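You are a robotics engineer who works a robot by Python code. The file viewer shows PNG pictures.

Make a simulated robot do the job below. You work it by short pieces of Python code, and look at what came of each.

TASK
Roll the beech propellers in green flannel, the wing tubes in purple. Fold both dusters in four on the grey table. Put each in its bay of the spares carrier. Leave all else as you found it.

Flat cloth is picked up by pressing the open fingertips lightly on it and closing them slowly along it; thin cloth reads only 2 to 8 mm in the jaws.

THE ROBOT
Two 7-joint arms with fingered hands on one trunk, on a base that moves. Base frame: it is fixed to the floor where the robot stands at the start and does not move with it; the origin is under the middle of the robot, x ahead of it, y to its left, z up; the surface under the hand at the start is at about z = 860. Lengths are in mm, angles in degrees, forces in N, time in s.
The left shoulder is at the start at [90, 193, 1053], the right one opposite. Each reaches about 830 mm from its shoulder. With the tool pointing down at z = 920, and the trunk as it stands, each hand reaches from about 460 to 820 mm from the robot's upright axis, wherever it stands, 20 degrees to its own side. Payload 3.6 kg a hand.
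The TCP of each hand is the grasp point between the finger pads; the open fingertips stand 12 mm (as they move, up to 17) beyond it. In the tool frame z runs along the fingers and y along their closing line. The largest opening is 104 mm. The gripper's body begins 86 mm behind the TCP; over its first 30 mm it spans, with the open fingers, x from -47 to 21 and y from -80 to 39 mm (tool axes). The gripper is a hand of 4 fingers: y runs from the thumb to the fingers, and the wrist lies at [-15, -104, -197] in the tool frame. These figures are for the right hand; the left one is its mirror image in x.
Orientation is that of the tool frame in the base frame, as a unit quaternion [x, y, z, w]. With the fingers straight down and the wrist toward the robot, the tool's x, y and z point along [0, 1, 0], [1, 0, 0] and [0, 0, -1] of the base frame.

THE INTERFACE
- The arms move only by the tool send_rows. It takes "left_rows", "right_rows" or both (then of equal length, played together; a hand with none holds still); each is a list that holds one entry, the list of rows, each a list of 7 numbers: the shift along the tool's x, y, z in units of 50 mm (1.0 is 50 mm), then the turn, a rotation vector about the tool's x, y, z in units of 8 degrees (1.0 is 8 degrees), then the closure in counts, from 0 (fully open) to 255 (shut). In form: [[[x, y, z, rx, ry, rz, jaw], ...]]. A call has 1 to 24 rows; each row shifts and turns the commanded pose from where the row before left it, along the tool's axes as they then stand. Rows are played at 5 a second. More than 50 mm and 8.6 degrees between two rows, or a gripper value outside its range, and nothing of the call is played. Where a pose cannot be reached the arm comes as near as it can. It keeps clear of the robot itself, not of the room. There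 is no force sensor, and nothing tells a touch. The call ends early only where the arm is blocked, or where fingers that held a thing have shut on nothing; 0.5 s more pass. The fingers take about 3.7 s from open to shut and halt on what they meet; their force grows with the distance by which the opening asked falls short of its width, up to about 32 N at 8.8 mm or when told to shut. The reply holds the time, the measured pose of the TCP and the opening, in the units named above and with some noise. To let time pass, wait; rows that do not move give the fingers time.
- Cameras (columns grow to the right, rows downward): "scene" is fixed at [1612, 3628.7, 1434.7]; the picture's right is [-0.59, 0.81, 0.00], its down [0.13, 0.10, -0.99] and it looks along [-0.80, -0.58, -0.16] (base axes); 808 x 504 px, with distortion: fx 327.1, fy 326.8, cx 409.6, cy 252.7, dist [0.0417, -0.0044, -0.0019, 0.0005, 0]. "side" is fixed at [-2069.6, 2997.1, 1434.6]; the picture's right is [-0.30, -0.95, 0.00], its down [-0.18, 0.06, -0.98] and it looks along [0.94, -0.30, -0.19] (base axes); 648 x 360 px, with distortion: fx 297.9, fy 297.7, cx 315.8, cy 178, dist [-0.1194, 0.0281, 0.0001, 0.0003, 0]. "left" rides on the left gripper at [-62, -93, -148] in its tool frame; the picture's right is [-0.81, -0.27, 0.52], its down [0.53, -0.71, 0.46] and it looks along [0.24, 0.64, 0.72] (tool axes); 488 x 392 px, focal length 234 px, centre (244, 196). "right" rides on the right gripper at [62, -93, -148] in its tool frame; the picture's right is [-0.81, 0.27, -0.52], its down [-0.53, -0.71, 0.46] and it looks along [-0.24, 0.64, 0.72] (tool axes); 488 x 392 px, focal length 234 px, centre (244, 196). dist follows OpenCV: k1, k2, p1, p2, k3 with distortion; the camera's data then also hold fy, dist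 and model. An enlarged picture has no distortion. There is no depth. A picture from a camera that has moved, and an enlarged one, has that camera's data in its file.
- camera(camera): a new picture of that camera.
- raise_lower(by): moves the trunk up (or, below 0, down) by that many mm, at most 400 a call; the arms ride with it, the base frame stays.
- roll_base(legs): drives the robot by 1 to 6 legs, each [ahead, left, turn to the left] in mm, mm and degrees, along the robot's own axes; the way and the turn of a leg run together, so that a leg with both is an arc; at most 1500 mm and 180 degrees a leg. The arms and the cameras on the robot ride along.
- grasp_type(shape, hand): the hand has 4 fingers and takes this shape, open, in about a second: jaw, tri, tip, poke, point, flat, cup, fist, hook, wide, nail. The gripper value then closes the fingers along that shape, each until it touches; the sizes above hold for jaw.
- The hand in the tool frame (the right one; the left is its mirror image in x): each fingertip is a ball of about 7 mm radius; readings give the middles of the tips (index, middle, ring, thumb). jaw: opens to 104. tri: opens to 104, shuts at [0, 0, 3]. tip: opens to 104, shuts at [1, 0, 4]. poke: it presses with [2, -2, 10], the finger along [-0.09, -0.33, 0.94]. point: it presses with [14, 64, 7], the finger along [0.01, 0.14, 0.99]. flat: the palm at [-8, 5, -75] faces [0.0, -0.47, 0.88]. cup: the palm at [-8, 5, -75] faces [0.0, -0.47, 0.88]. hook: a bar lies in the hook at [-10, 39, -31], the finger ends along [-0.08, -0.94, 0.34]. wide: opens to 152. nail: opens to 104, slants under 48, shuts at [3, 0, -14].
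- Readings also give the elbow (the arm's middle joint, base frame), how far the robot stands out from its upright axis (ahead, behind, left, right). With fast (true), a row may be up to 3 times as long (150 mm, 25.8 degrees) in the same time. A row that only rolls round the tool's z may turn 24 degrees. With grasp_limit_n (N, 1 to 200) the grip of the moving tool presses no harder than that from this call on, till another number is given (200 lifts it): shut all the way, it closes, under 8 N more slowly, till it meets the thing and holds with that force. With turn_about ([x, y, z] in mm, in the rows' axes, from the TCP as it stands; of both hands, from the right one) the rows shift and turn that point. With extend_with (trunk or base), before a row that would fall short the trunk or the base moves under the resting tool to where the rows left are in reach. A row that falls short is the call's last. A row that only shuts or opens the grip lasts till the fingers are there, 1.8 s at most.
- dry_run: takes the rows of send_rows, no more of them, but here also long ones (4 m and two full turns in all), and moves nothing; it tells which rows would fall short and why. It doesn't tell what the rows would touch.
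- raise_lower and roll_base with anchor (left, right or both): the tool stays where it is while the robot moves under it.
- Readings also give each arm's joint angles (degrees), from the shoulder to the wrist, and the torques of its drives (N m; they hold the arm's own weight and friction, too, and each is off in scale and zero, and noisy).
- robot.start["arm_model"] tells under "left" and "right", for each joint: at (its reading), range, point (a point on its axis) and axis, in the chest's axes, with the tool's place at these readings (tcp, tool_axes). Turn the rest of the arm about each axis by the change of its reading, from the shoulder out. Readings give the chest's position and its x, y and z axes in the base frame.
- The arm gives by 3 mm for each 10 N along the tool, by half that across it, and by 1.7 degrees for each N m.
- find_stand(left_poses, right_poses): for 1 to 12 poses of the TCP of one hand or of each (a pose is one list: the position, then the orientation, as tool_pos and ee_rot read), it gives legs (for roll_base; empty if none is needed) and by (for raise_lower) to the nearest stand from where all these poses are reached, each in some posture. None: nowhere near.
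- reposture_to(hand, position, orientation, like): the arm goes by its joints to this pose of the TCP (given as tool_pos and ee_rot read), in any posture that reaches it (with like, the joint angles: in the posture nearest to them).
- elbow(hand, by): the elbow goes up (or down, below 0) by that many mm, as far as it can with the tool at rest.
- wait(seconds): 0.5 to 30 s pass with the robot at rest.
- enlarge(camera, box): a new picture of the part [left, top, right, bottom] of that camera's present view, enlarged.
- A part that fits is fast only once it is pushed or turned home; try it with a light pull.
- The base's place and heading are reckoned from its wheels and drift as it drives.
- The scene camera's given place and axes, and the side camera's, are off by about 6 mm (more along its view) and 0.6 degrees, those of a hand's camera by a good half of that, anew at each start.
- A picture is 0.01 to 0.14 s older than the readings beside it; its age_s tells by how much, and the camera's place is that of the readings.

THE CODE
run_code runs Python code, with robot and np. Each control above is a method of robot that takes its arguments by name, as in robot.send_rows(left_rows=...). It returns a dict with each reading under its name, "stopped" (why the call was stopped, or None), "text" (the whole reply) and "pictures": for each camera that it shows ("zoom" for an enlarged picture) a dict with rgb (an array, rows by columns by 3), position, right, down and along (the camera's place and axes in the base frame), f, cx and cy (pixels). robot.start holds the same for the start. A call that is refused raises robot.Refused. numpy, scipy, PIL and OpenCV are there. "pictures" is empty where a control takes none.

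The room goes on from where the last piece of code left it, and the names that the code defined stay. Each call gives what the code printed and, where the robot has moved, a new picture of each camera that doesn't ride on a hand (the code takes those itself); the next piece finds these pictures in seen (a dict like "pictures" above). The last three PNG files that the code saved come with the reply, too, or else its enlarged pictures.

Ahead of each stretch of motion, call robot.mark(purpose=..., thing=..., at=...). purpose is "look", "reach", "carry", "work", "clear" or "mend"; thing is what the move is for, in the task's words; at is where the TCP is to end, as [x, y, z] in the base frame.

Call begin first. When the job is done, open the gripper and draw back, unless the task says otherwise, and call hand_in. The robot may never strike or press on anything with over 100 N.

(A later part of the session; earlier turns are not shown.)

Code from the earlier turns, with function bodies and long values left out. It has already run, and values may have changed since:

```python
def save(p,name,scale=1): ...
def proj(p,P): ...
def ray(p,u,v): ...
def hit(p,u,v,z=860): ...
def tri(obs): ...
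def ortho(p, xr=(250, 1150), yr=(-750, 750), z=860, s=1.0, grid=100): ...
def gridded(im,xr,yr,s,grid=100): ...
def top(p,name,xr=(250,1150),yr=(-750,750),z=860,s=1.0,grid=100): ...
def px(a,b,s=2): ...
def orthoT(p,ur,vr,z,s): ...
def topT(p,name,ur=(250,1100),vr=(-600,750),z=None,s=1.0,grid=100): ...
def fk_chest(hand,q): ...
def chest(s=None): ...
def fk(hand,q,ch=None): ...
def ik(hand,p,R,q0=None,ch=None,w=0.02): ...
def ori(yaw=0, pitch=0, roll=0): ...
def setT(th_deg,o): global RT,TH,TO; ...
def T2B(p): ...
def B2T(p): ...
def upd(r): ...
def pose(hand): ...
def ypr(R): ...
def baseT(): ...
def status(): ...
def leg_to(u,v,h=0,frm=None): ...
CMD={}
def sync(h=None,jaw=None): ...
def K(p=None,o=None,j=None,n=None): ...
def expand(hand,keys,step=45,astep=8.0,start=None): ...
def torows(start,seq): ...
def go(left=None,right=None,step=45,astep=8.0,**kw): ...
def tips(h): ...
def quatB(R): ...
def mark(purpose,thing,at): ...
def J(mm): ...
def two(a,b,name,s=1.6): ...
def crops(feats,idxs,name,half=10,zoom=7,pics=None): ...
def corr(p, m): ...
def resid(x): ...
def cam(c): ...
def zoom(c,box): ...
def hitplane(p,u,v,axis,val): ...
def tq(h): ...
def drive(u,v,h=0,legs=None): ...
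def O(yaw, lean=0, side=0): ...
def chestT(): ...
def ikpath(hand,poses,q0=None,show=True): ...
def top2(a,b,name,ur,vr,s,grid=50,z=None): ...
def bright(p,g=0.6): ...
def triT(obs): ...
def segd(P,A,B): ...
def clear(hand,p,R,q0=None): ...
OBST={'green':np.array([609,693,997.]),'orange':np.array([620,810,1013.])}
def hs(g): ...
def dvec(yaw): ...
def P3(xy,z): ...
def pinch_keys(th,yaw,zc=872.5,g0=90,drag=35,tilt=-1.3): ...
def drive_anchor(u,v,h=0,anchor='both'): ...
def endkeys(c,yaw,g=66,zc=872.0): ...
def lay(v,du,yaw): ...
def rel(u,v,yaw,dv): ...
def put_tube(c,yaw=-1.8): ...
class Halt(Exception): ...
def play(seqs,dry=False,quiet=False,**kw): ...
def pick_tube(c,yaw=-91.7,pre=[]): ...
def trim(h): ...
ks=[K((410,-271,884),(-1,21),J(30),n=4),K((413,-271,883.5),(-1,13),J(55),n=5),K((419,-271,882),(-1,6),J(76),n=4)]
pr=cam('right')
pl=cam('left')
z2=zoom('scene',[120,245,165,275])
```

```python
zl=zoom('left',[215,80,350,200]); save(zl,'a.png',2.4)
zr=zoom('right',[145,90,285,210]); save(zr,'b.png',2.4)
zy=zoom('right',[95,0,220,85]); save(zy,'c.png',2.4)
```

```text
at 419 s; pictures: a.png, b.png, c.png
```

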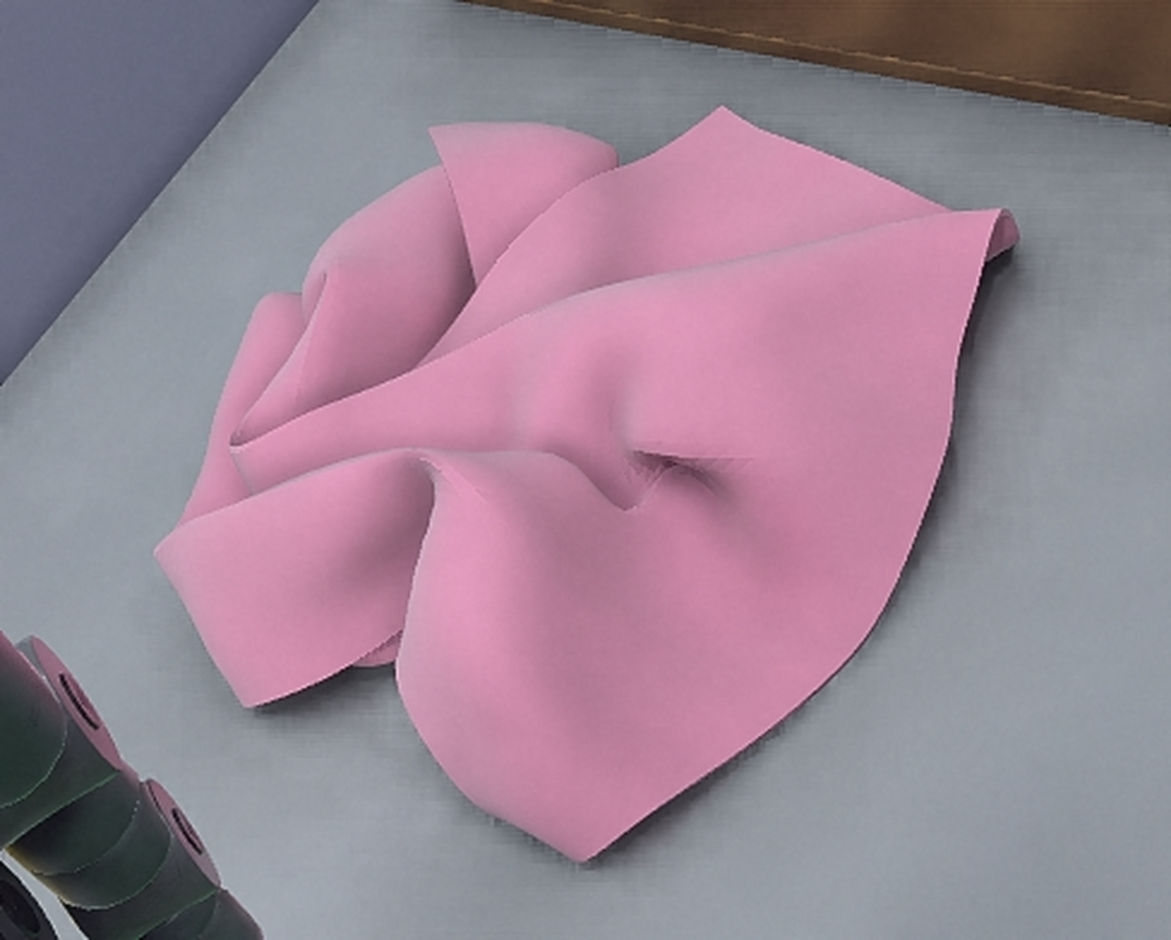

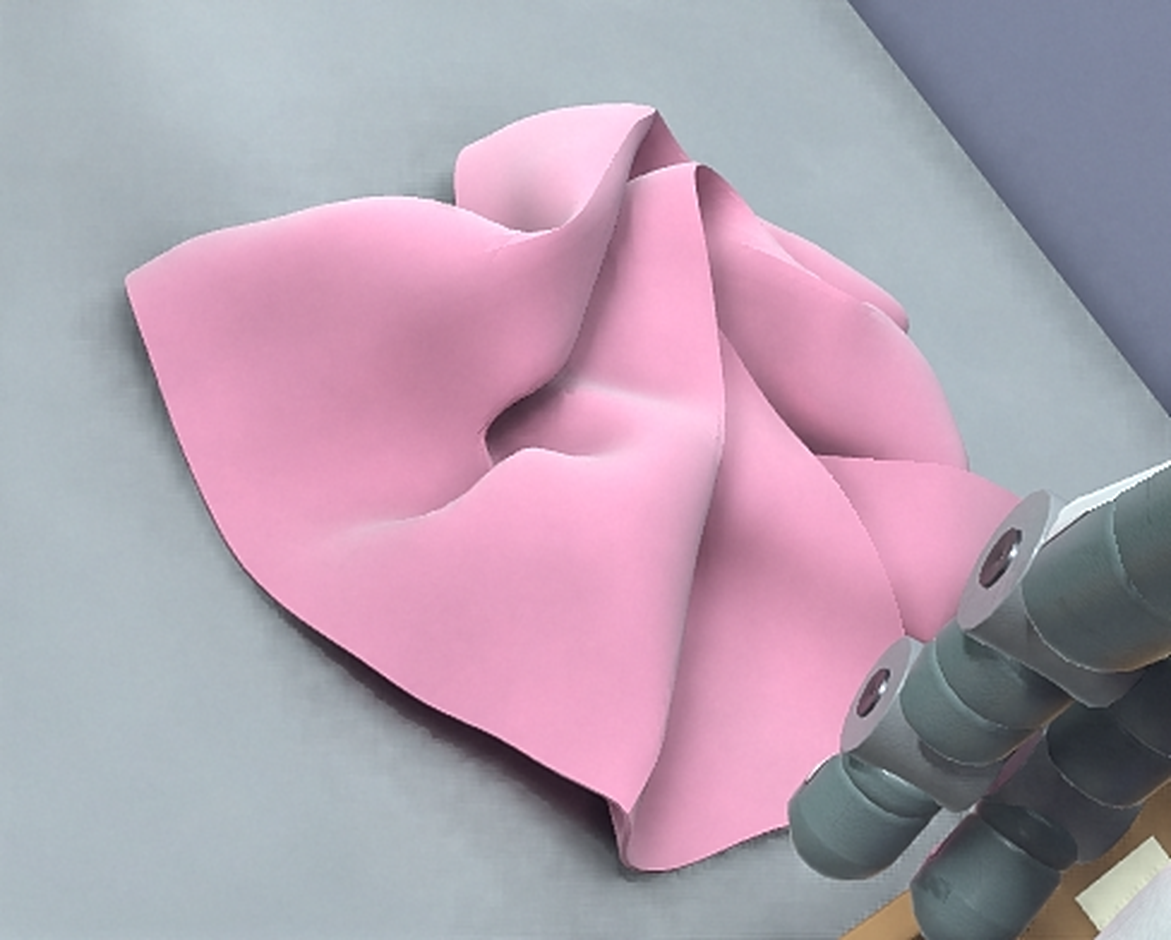

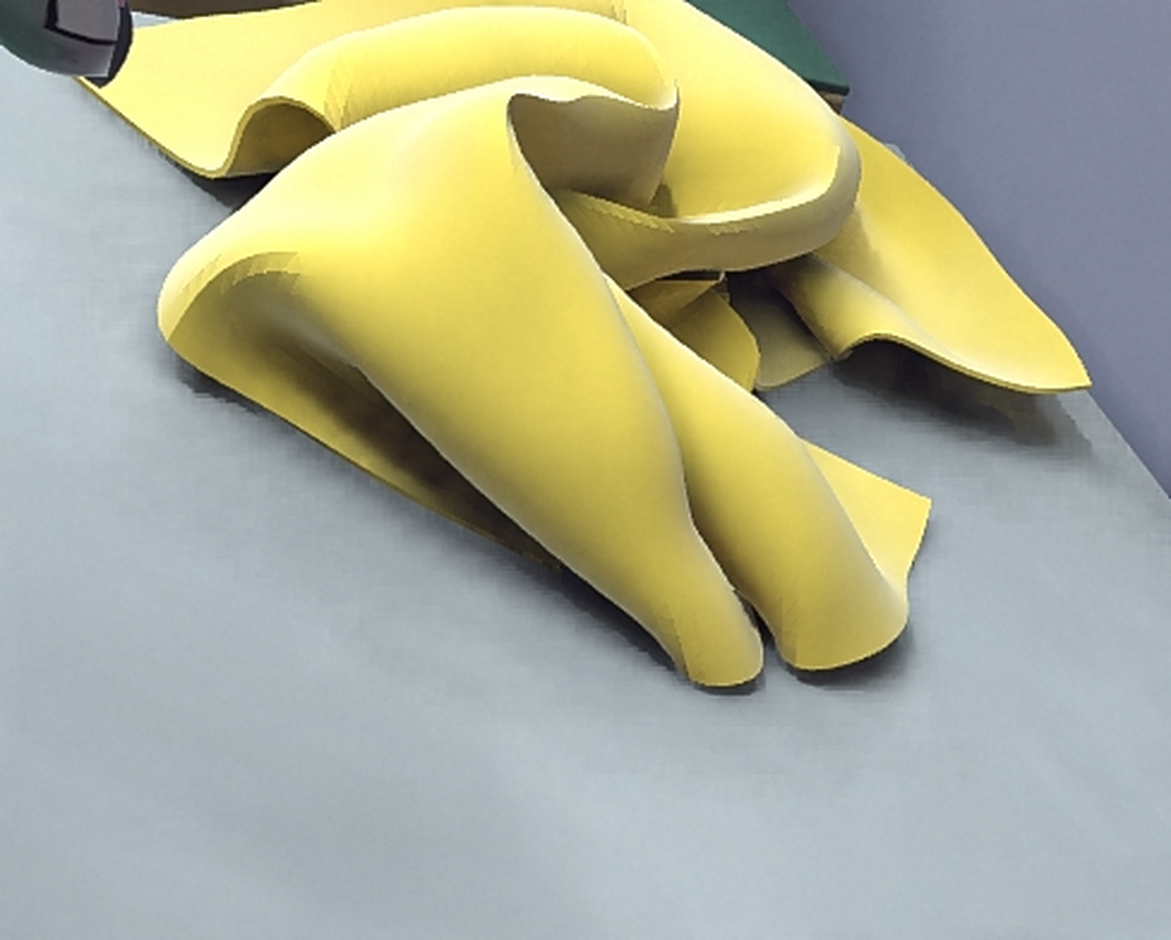

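```python
s=2.4
def tz(a,b): return triT([(zl,a[0]/s,a[1]/s),(zr,b[0]/s,b[1]/s)])
print('A',tz((583,861),(125,280)))
print('fold top',tz((1002,209),(612,798)), 'fold bottom',tz((1016,245),(632,868)))
print('B',[B2T(hit(zl,722/s,105/s,z)).round(1) for z in (862,866,872)])
print('hem near B',[B2T(hit(zl,a/s,b/s,863)).round(1) for a,b in [(760,128),(850,165),(950,210)]],B2T(hit(zr,790/s,826/s,863)).round(1))
print('other edge at B',[B2T(hit(zl,a/s,b/s,865)).round(1) for a,b in [(680,135),(625,165),(575,185)]])
print('hem from A',[B2T(hit(zl,a/s,b/s,864)).round(1) for a,b in [(700,780),(800,705),(870,630),(940,470)]],[B2T(hit(zr,a/s,b/s,864)).round(1) for a,b in [(160,400),(235,560),(400,690)]])
print('side from A',[B2T(hit(zl,a/s,b/s,866)).round(1) for a,b in [(470,795),(420,735),(398,675)]],[B2T(hit(zr,a/s,b/s,866)).round(1) for a,b in [(190,238),(290,210),(390,197)]])
print('D',tz((250,707),(457,160)), 'peak',tz((155,550),(655,108)))
# carrier corners
print('carrier NL bottom',B2T(hit(pl,597/1.6,156/1.6,861)).round(1),B2T(hit(pr,(1129-780.8)/1.6,372/1.6,861)).round(1),'FL bottom',B2T(hit(pl,424/1.6,128/1.6,861)).round(1))
```

```text
A (array([690.6, 353.3, 867. ]), array([0.1, 0.1]))
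fold top (array([689.5, 212.1, 889.1]), array([0.3, 0.3])) fold bottom (array([699.9, 202.2, 866.9]), array([1.1, 1.1]))
B [array([797.3, 177.8, 862. ]), array([792.9, 181. , 866. ]), array([786.2, 185.9, 872. ])]
hem near B [array([781.1, 183. , 863. ]), array([751.3, 188.4, 863. ]), array([720.8, 194.8, 863. ])] [745.  191.9 863. ]
other edge at B [array([799.1, 190.3, 865. ]), array([807.9, 201.1, 865. ]), array([817.8, 209.3, 865. ])]
hem from A [array([682.5, 327.9, 864. ]), array([674.9, 306.3, 864. ]), array([672.7, 287.4, 864. ]), array([682.2, 252.1, 864. ])] [array([682. , 328.3, 864. ]), array([673.4, 292.4, 864. ]), array([685.3, 255.7, 864. ])]
side from A [array([724. , 352.9, 866. ]), array([745.3, 347. , 866. ]), array([761.5, 337.7, 866. ])] [array([710.9, 359.8, 866. ]), array([737.5, 360.9, 866. ]), array([763.8, 358.4, 866. ])]
D (array([786.1, 361.5, 870.3]), array([1.3, 1.3])) peak (array([821.5, 345.5, 894.1]), array([0.9, 0.9]))
carrier NL bottom [666.1 163.4 861. ] [665.8 167.1 861. ] FL bottom [915.6 157.4 861. ]
at 419 s; pictures: none, as the robot has not moved
```

```python
def pinch2(h,th,yaw,g0=58,drag=24,dz=0):
    d=dvec(yaw); th=np.array(th,float); zc=(872.2 if h=='left' else 871.5)+dz; t=-1.5
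    c0=th+hs(g0)*d; idx=th+2*hs(g0)*d; g1=g0-drag; c1=idx-hs(g1)*d; c2=c1-0.25*g1*d
    return dict(pre=K(P3(c0,zc+22),(yaw,t),J(g0)),down=[K(P3(c0,zc+4),(yaw,t),J(g0),n=2),K(P3(c0,zc),(yaw,t),J(g0),n=2)],
        ph1=[K(P3(c1,zc-0.8),(yaw,t),J(g1),n=int(np.ceil(drag/3.4)))],
        ph2=[K(P3(c2,zc-0.2),(yaw,-2.5),J(2),n=int(np.ceil(g1/5))),K(j=255)],end=c2)
OBST={k:np.array(v,float)+np.array([8,-11,0]) for k,v in OBST.items()}; print(OBST)
pk=pinch2('left',(699,339),-88)
clear('left',pk['pre']['p'],pk['pre']['R']); clear('left',(640,490,890),ori(-28))
upd(robot.grasp_type(shape='tip',hand='right')); CMD['right'][2]=0
mark('reach','pink duster corner',P3(pk['end'],872))
r=go(left=[K((680,330,930),(-80,-1.5),J(58)),K(pk['pre']['p'],pk['pre']['R'],pk['pre']['j'],n=2)],right=[K((620,90,1000),(40,0),0,n=6)],grasp_limit_n=10)
trim('left')
r=go(left=pk['down']); print(tips('left').round(1))
r=go(left=pk['ph1']); print(tips('left').round(1))
pr=cam('right'); pl=cam('left'); two(pl,pr,'a.png')
z1=zoom('left',[190,160,340,320]); save(z1,'b.png',1.6)
```

```text
{'green': array([617., 682., 997.]), 'orange': array([ 628.,  799., 1013.])}
[700. 303. 894.] [115.  23. -63.  64. 101. -81. -50.] 0.0 q6pt [ 711.  413. 1089.] q7pt [ 713.  379. 1046.] {'green': (188, 300, 300), 'orange': (291, 402, 403)}
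[640 490 890] [118.  66. -76. 110.  79. -63.  18.] 0.0 q6pt [ 555.  552. 1087.] q7pt [ 584.  537. 1043.] {'green': (164, 156, 161), 'orange': (247, 266, 268)}
left [699.8 302.8 894.3] [-88.1  -1.5   0.2] err [-0.4  0.   0.1] 0.2 open 57.7 q [117, 24, -69, 64, 105, -78, -51]
right [619.5  90.6 999.8] [39.9  0.  -0.2] err [-0.5  0.6 -0.2] 0.2 open 99.2 q [125, 57, -64, 107, 91, -78, 11]
left [700.6 303.2 873.3] [-88.1  -1.5   0.2] err [0.3 0.5 1.1] 0.2 open 57.7 q [115, 24, -69, 64, 104, -77, -52]
[[702.  266.6 869.9]
 [709.6 309.  920.4]
 [725.1 312.4 928.1]
 [700.1 340.3 869.4]]
left [701.4 291.4 871.1] [-88.1  -1.4   0.1] err [ 0.7  0.7 -0.3] 0.2 open 29.0 q [116, 23, -71, 63, 105, -75, -52]
[[700.8 276.8 870. ]
 [710.2 296.8 921. ]
 [726.  300.4 930.4]
 [699.6 303.4 871.2]]
at 426 s; pictures: scene, side, a.png, b.png
```

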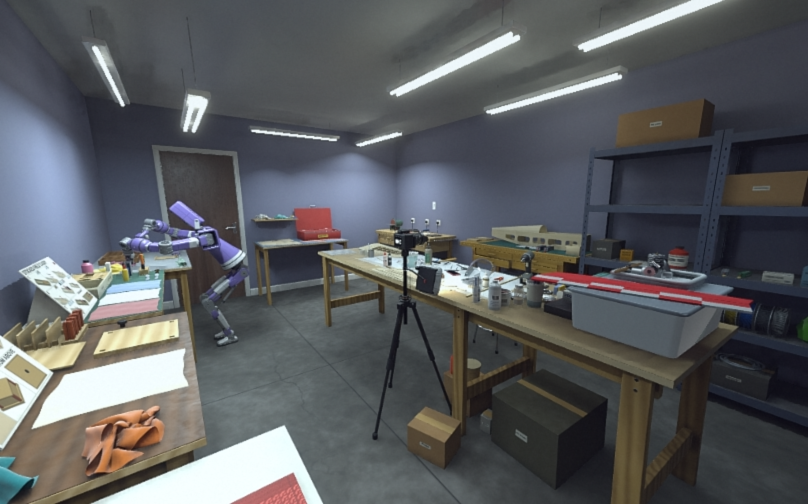

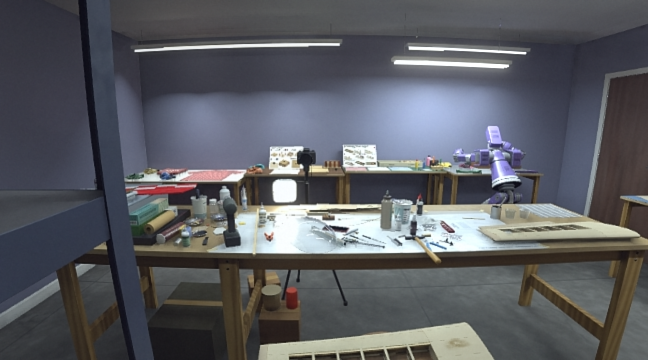

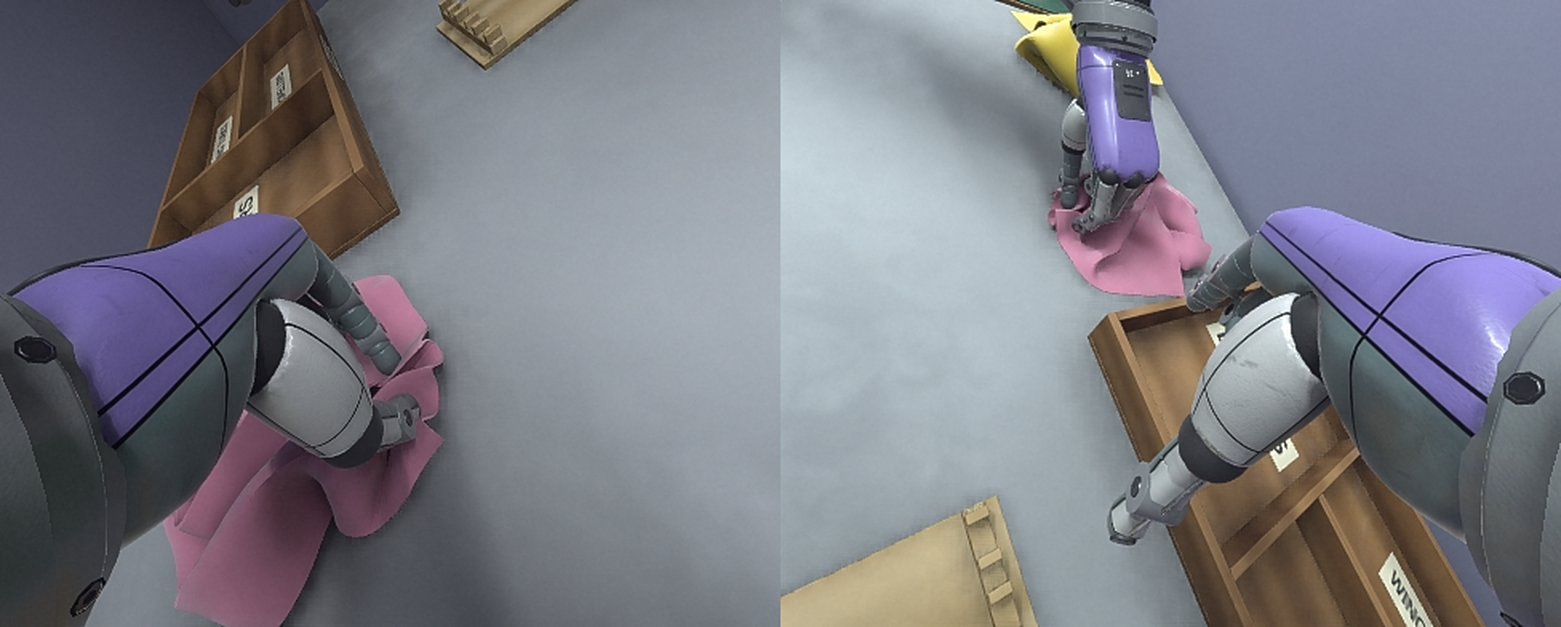

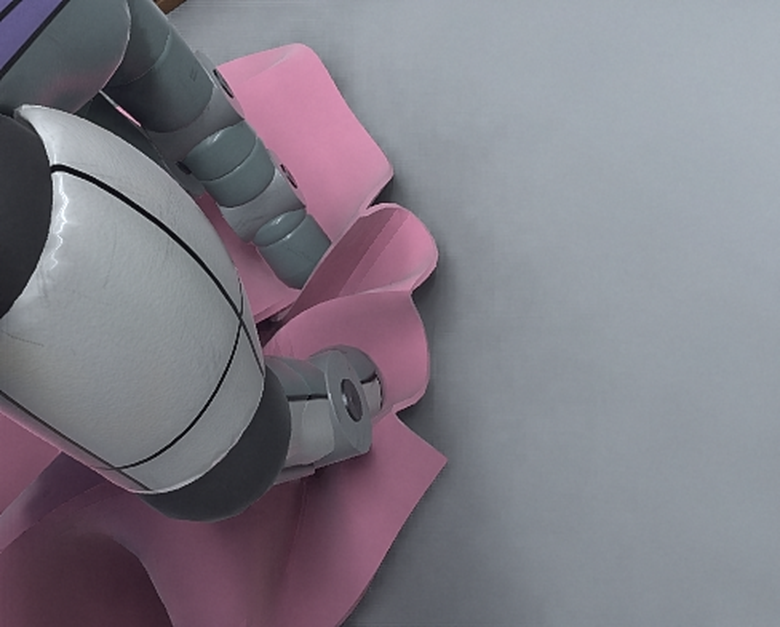

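```python
r=go(left=[K((700.5,290,871.6),(-88,-2.5),J(2),n=4),K(j=255)]); print(tips('left').round(1))
mark('work','pink duster: spread its hem',(645,480,900))
r=go(left=[K((696,300,895),(-85,-2),n=2),K((670,390,915),(-55,-1),n=5),K((648,462,905),(-32,-1),n=5)],right=[K(n=2),K((660,130,1000),(50,0),J(70),n=10)])
pr=cam('right'); pl=cam('left'); two(pl,pr,'a.png')
top2(pl,pr,'c.png',(580,940),((150,560),(150,560)),1.8,20,864)
```

```text
left [700.6 290.3 872.3] [-88.   -2.4  -0.1] err [0.1 0.3 0.7] 0.1 open 12.5 q [116, 23, -71, 64, 106, -75, -52]
[[699.2 281.7 870.2]
 [708.2 297.1 929.6]
 [725.  300.  935.8]
 [700.5 298.2 870.8]]
left [648.2 462.8 904.8] [-31.6  -1.1   0.2] err [ 0.2  0.8 -0.2] 0.4 open 12.2 q [118, 61, -74, 108, 80, -64, 16]
right [ 660.3  130.6 1000.1] [49.8  0.3  0.2] err [0.3 0.6 0.1] 0.4 open 72.2 q [125, 46, -66, 93, 93, -78, -2]
at 431 s; pictures: scene, side, a.png, c.png
```

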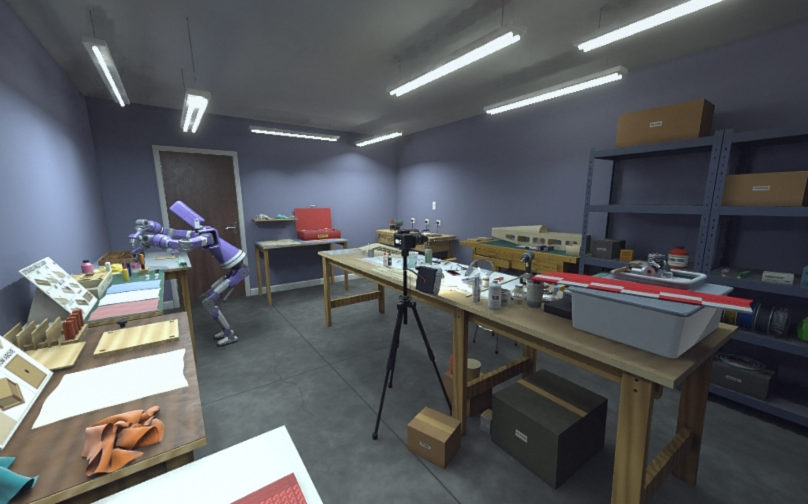

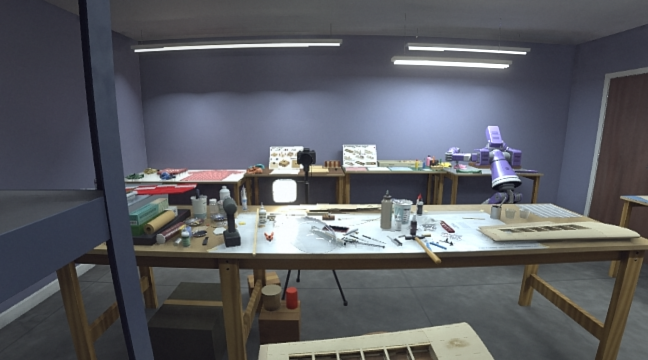

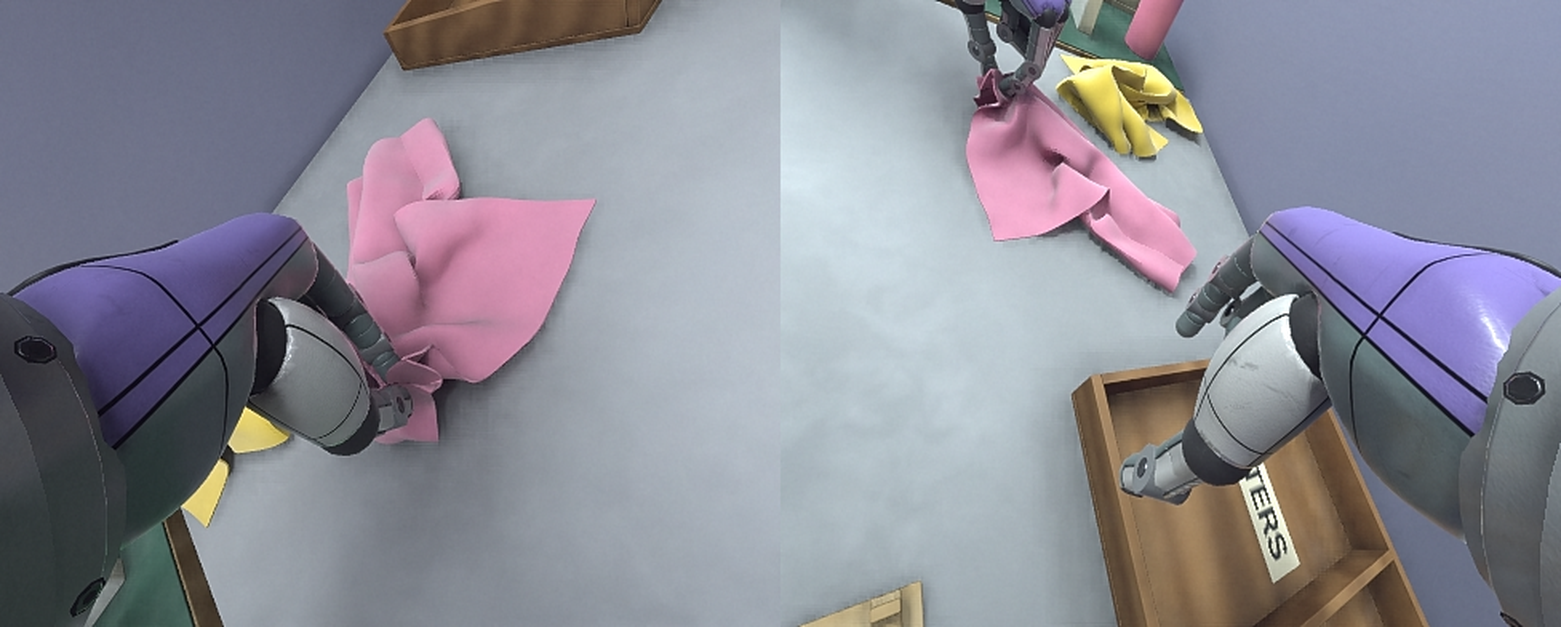

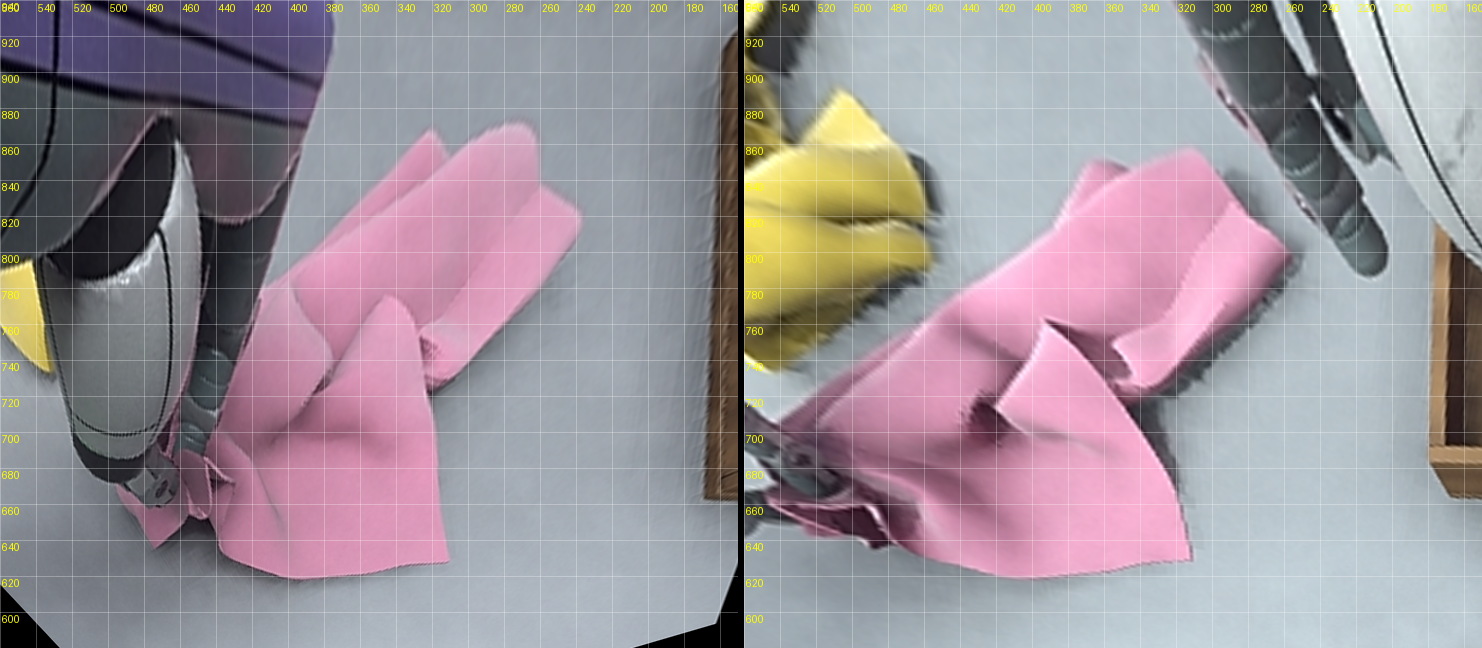

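```python
z1=zoom('left',[200,170,340,300]); save(z1,'a.png',2.0)
z2=zoom('right',[95,15,185,100]); save(z2,'b.png',2.0)
print(B2T(hit(pl,596/1.6,199/1.6,862)).round(1),B2T(hit(pr,(993-780.8)/1.6,240/1.6,862)).round(1),triT([(pl,596/1.6,199/1.6),(pr,(993-780.8)/1.6,240/1.6)]))
print(tips('left').round(1))
```

```text
[628.9 309.3 862. ] [628.8 312.9 862. ] (array([628. , 311.1, 864.3]), array([0.2, 0.2]))
[[653.9 457.  902.7]
 [648.7 471.1 963. ]
 [657.2 486.8 971. ]
 [643.4 468.4 903.2]]
at 431 s; pictures: a.png, b.png
```

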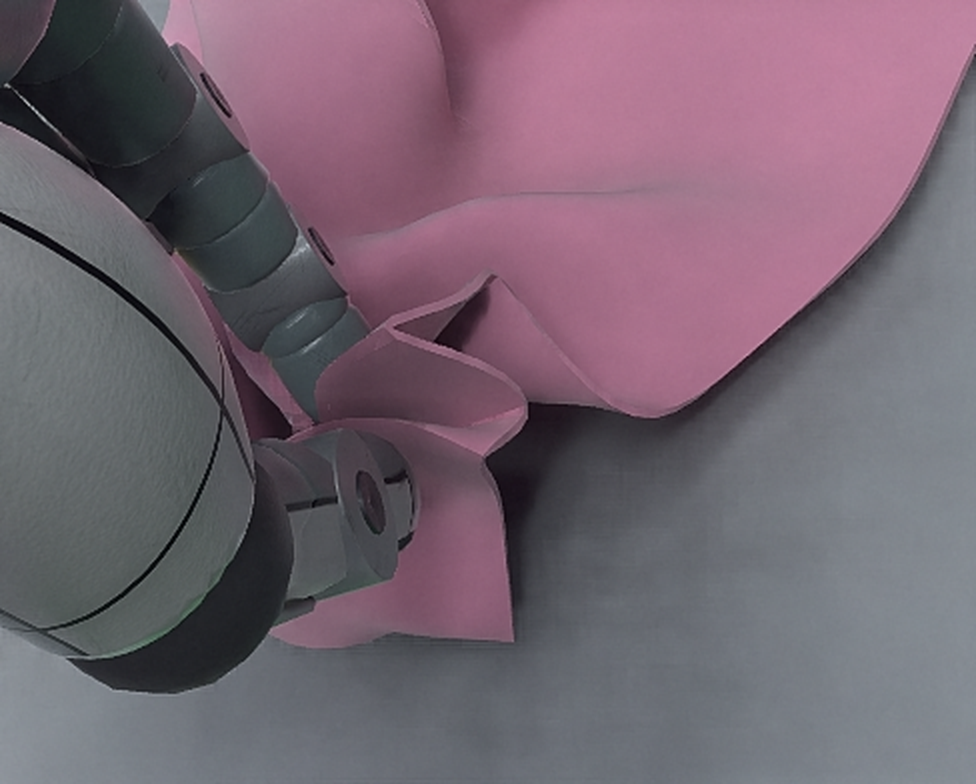

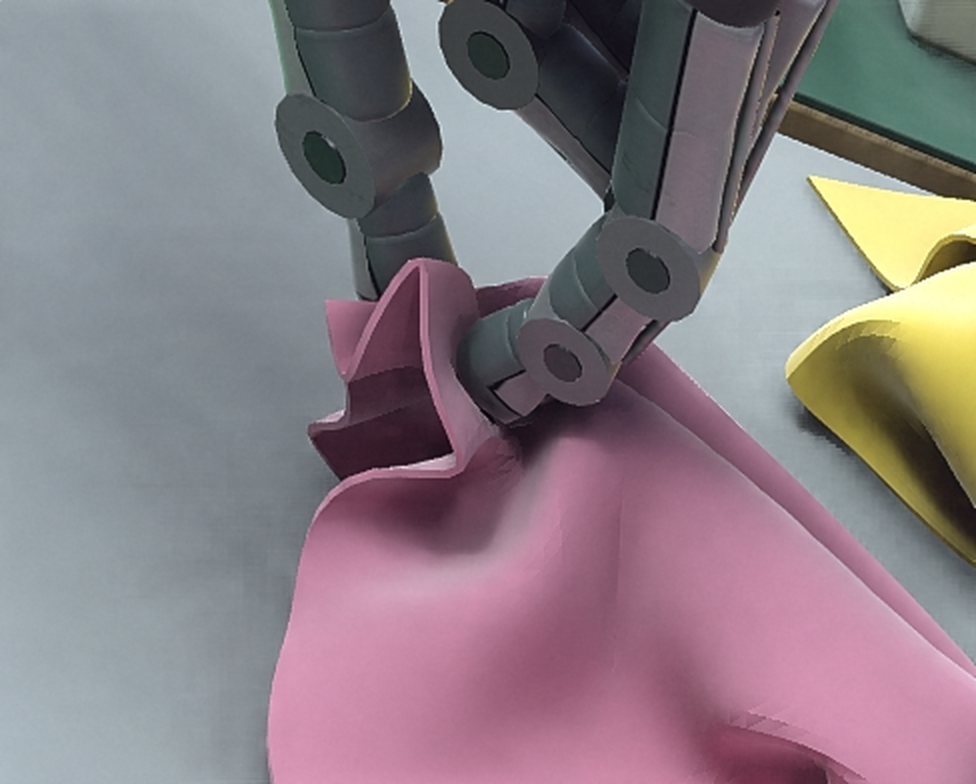

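```python
pk=pinch2('right',(639,324),88,g0=38,drag=14)
clear('left',(630,545,945),ori(-40))
mark('reach','pink duster second corner',P3(pk['end'],872))
L=[K((640,478,878),(-32,-1),n=2),K(j=J(36),n=2),K((636,490,915),(-34,0),J(44),n=2),K((620,545,950),(-40,0),J(44),n=3)]
R_=[K((650,200,975),(65,-1),J(45),n=6),K((642,290,935),(82,-1.5),J(38),n=3)]
r=go(left=L,right=R_)
pr=cam('right'); pl=cam('left'); two(pl,pr,'a.png')
top2(pl,pr,'c.png',(560,780),((260,560),(260,560)),2.4,20,864)
```

```text
[630 545 945] [119.  70. -68. 101.  97. -70.  -9.] 0.0 q6pt [ 560.  624. 1142.] q7pt [ 585.  602. 1098.] {'green': (166, 133, 129), 'orange': (223, 219, 224)}
left [620.2 545.5 950.5] [-39.9  -0.1   0.1] err [0.2 0.5 0.5] 0.2 open 42.6 q [119, 71, -66, 103, 97, -72, -8]
right [641.9 290.6 934.4] [82.2 -1.4 -0. ] err [-0.1  0.6 -0.6] 0.2 open 36.2 q [118, 24, -66, 84, 97, -75, -25]
at 433 s; pictures: scene, side, a.png, c.png
```

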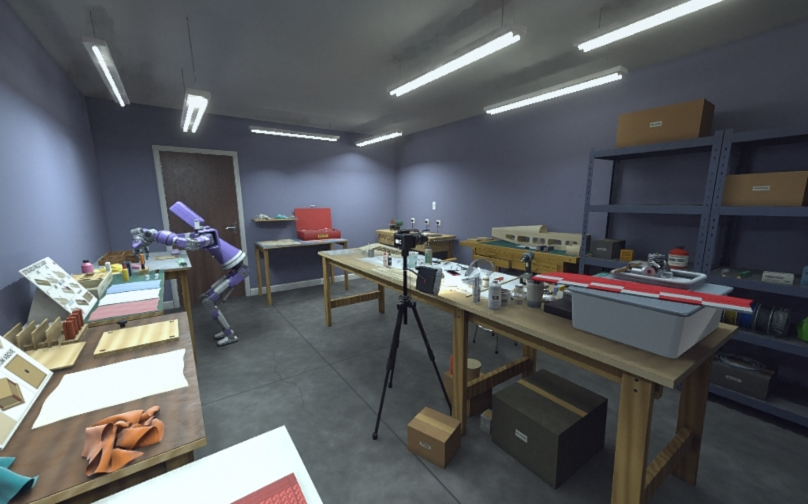

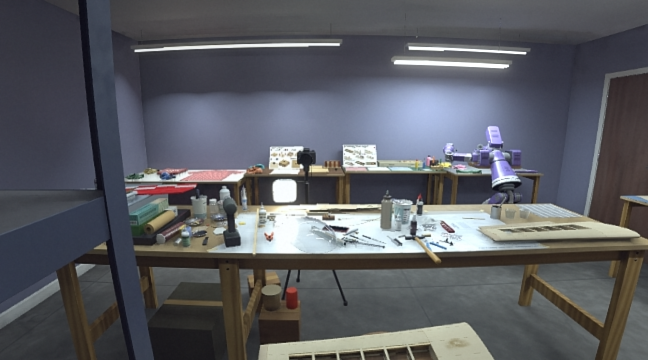

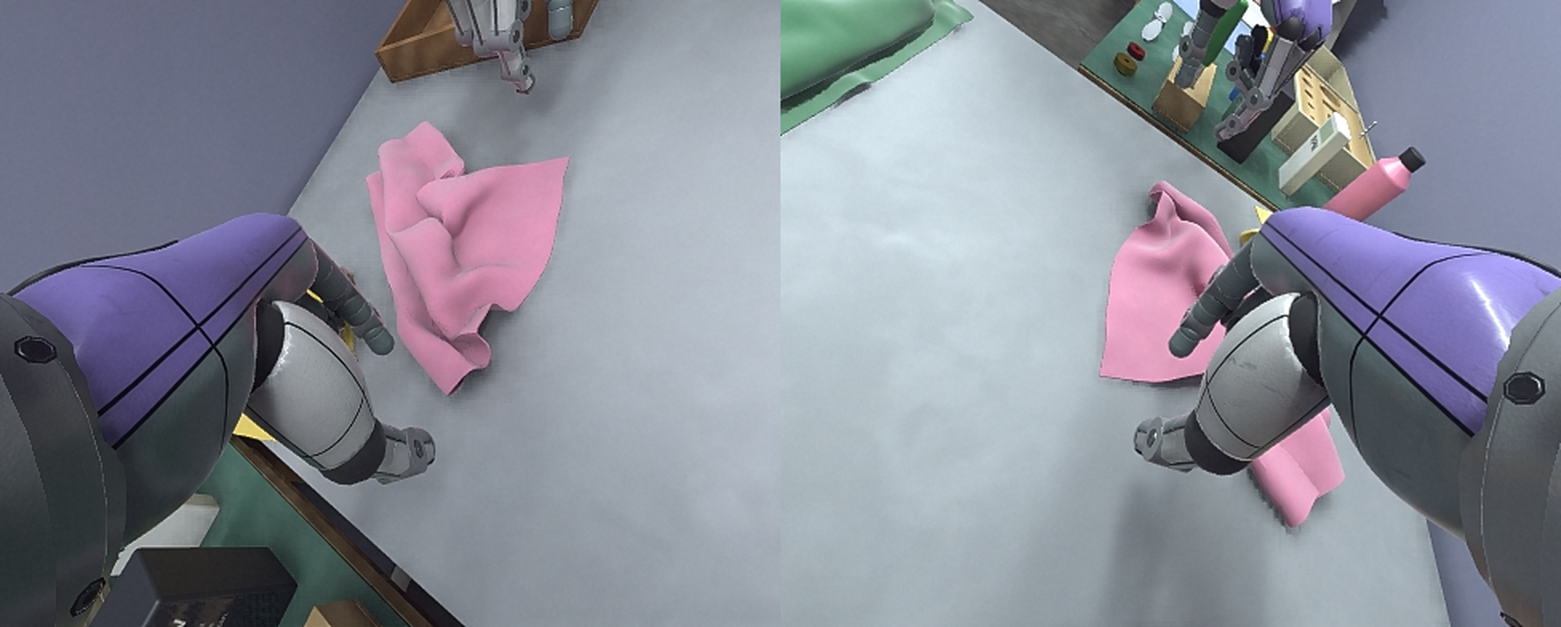

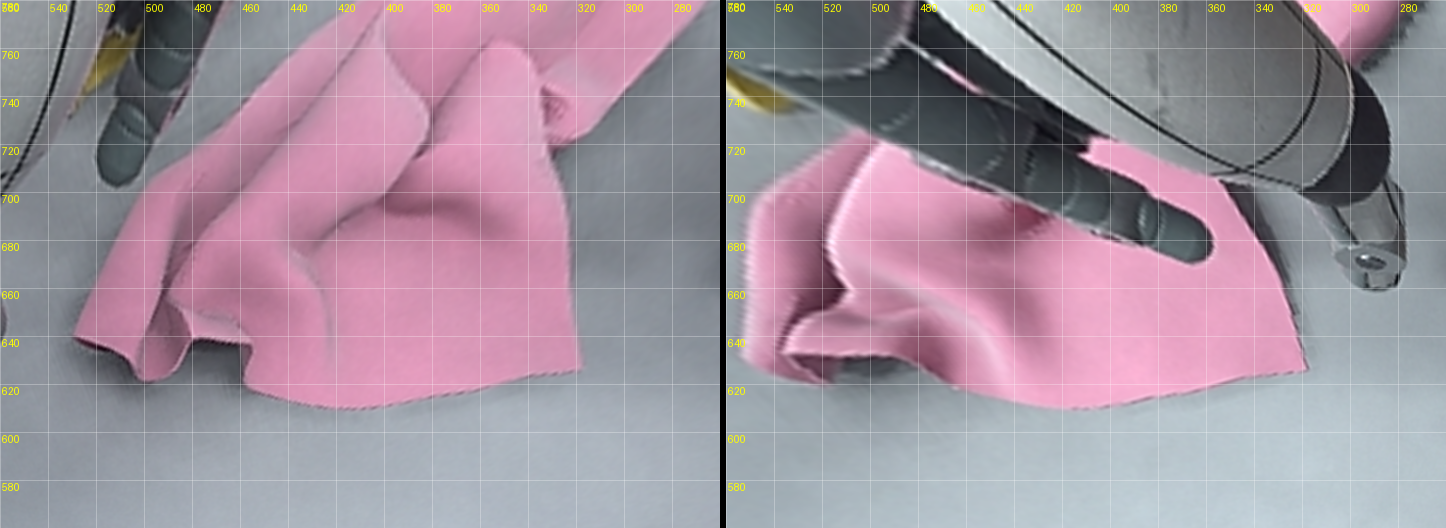

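```python
pk=pinch2('right',(635,333),94,g0=38,drag=14)
r=go(right=[K(pk['pre']['p'],pk['pre']['R'],pk['pre']['j'],n=3)]); trim('right')
r=go(right=pk['down']); print(tips('right').round(1))
r=go(right=pk['ph1']+pk['ph2'][:1]); print(tips('right').round(1))
pr=cam('right'); pl=cam('left'); two(pl,pr,'a.png')
z1=zoom('right',[170,190,300,310]); save(z1,'b.png',1.6)
```

```text
right [633.1 359.4 893.3] [93.9 -1.6 -0.2] err [-0.   0.2 -0.2] 0.2 open 36.5 q [116, 13, -69, 74, 99, -74, -36]
right [633.2 359.8 873.3] [93.9 -1.5 -0.2] err [0.1 0.5 1.8] 0.2 open 36.8 q [114, 13, -70, 74, 97, -72, -37]
[[631.6 385.3 869.2]
 [642.4 355.5 920.9]
 [658.8 352.9 928.2]
 [635.8 332.8 869.5]]
right [632.8 360.6 872. ] [93.9 -2.2 -0.1] err [-0.3  0.3  0.7] 0.3 open 10.4 q [114, 13, -69, 74, 97, -72, -38]
[[631.6 367.7 870.8]
 [640.8 355.3 928.9]
 [658.3 354.1 937.7]
 [631.6 353.8 870.5]]
at 438 s; pictures: scene, side, a.png, b.png
```

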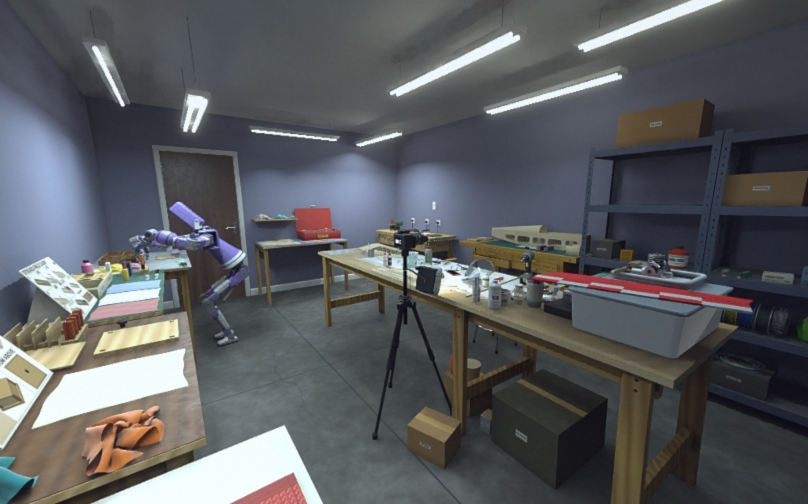

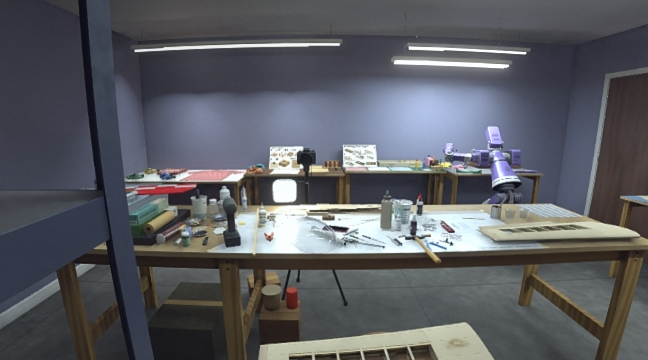

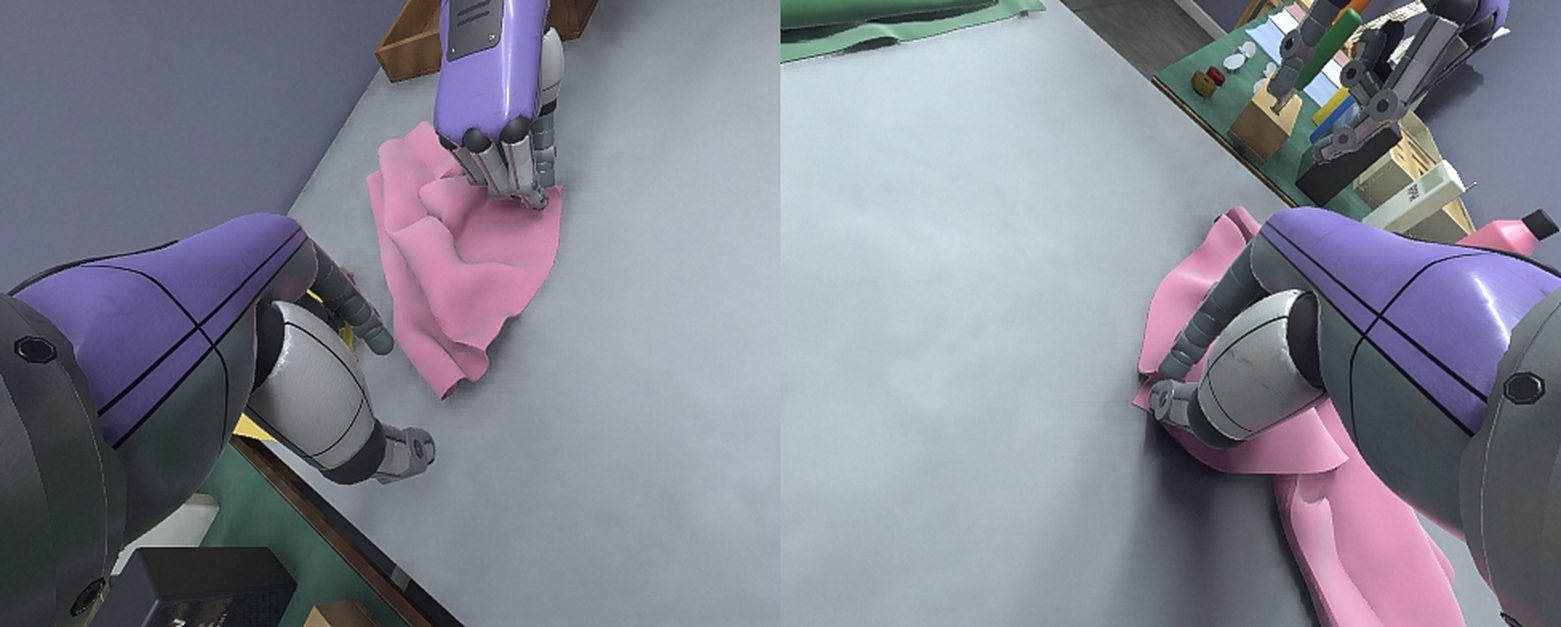

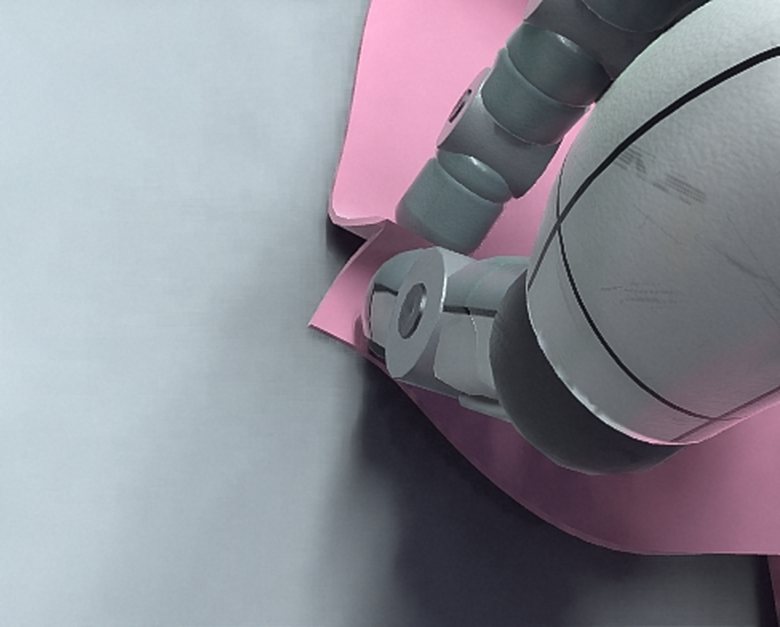

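```python
r=go(right=[K(j=255),K((632,352,890),n=3)]); print(tips('right').round(1))
pr=cam('right'); pl=cam('left'); two(pl,pr,'a.png')
z1=zoom('right',[170,190,300,310]); save(z1,'b.png',1.6)
```

```text
right [632.1 352.  890.1] [93.9 -2.2 -0.1] err [ 0.1 -0.   0.1] 0.3 open 6.7 q [115, 14, -68, 75, 98, -74, -37]
[[630.4 358.3 887.5]
 [640.7 348.5 948.6]
 [657.7 347.7 956.1]
 [631.9 343.7 887.3]]
at 439 s; pictures: scene, side, a.png, b.png
```

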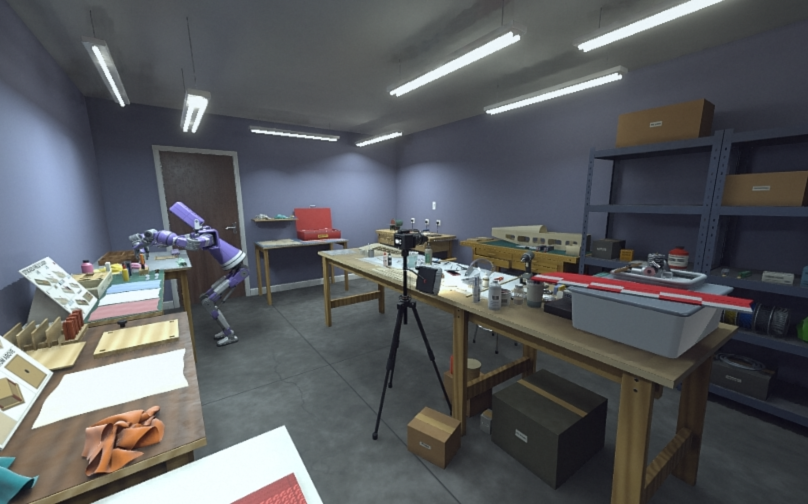

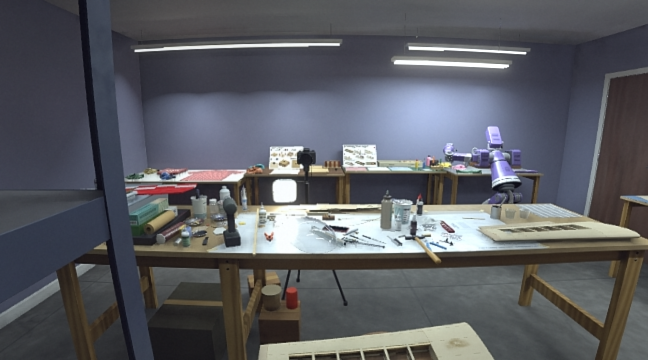

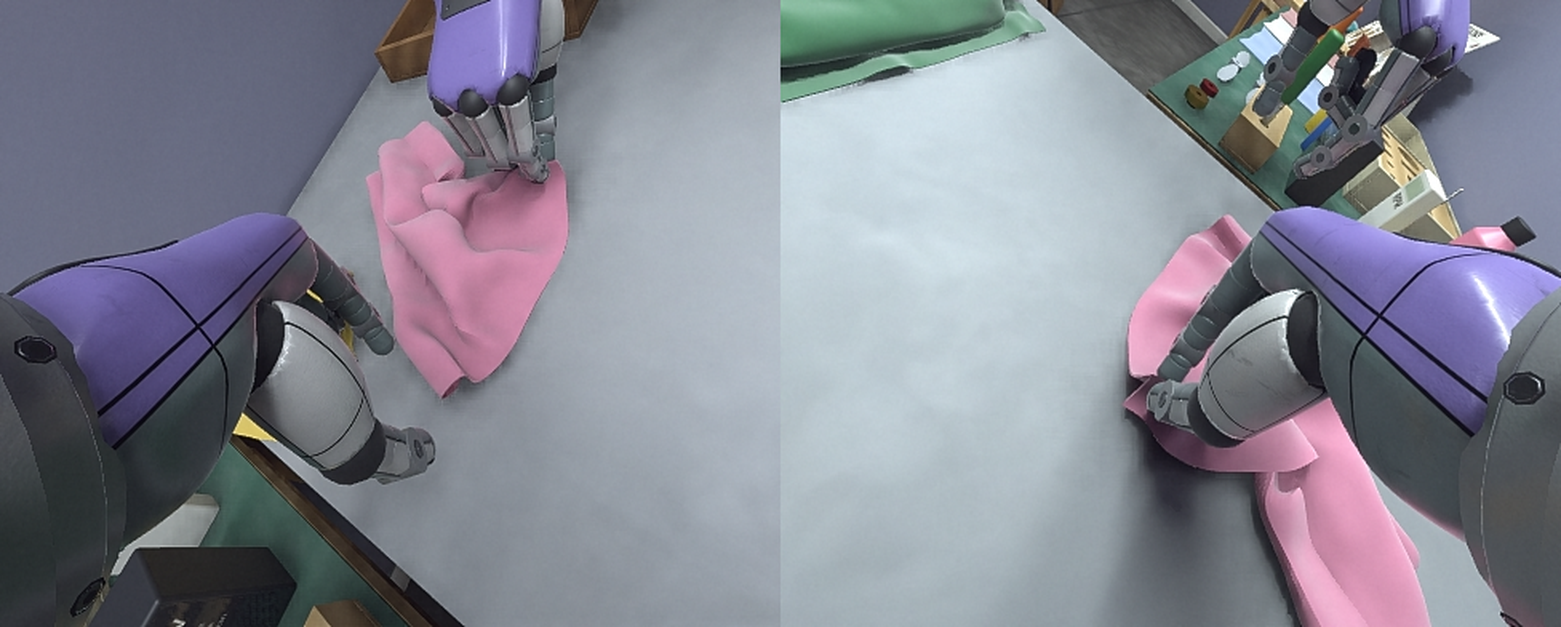

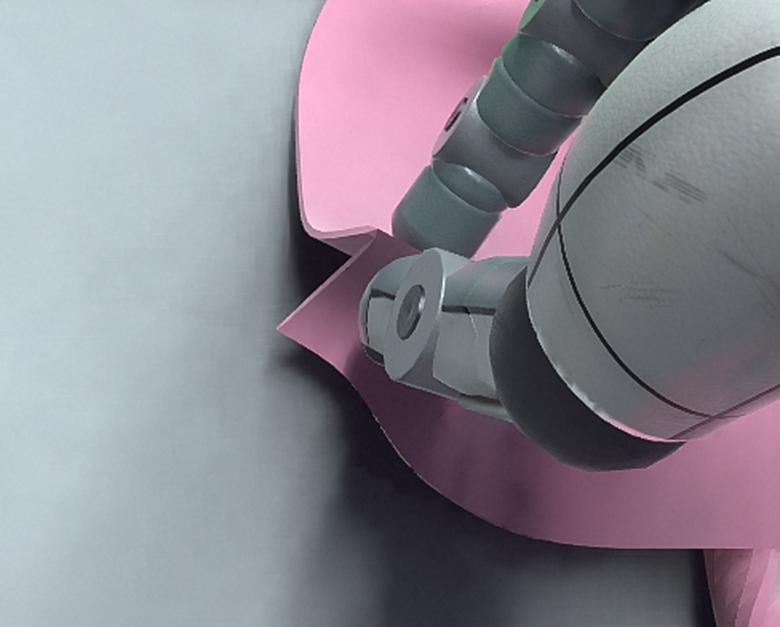

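```python
mark('work','pink duster: spread its hem',(622,240,885))
r=go(right=[K((622,240,885),(88,-2),n=8)],left=[K(n=4),K((625,520,945),(-60,-1),J(38),n=4)])
pr=cam('right'); pl=cam('left'); two(pl,pr,'a.png')
top2(pl,pr,'c.png',(560,860),((220,560),(220,560)),2.1,20,864)
```

```text
left [624.8 520.5 945.3] [-60.1  -0.8   0. ] err [-0.2  0.5  0.3] 0.2 open 36.5 q [119, 65, -66, 95, 108, -76, -30]
right [621.7 239.9 885.3] [88.  -1.8  0.1] err [-0.3 -0.1  0.3] 0.2 open 6.7 q [112, 33, -66, 91, 101, -74, -34]
at 442 s; pictures: scene, side, a.png, c.png
```

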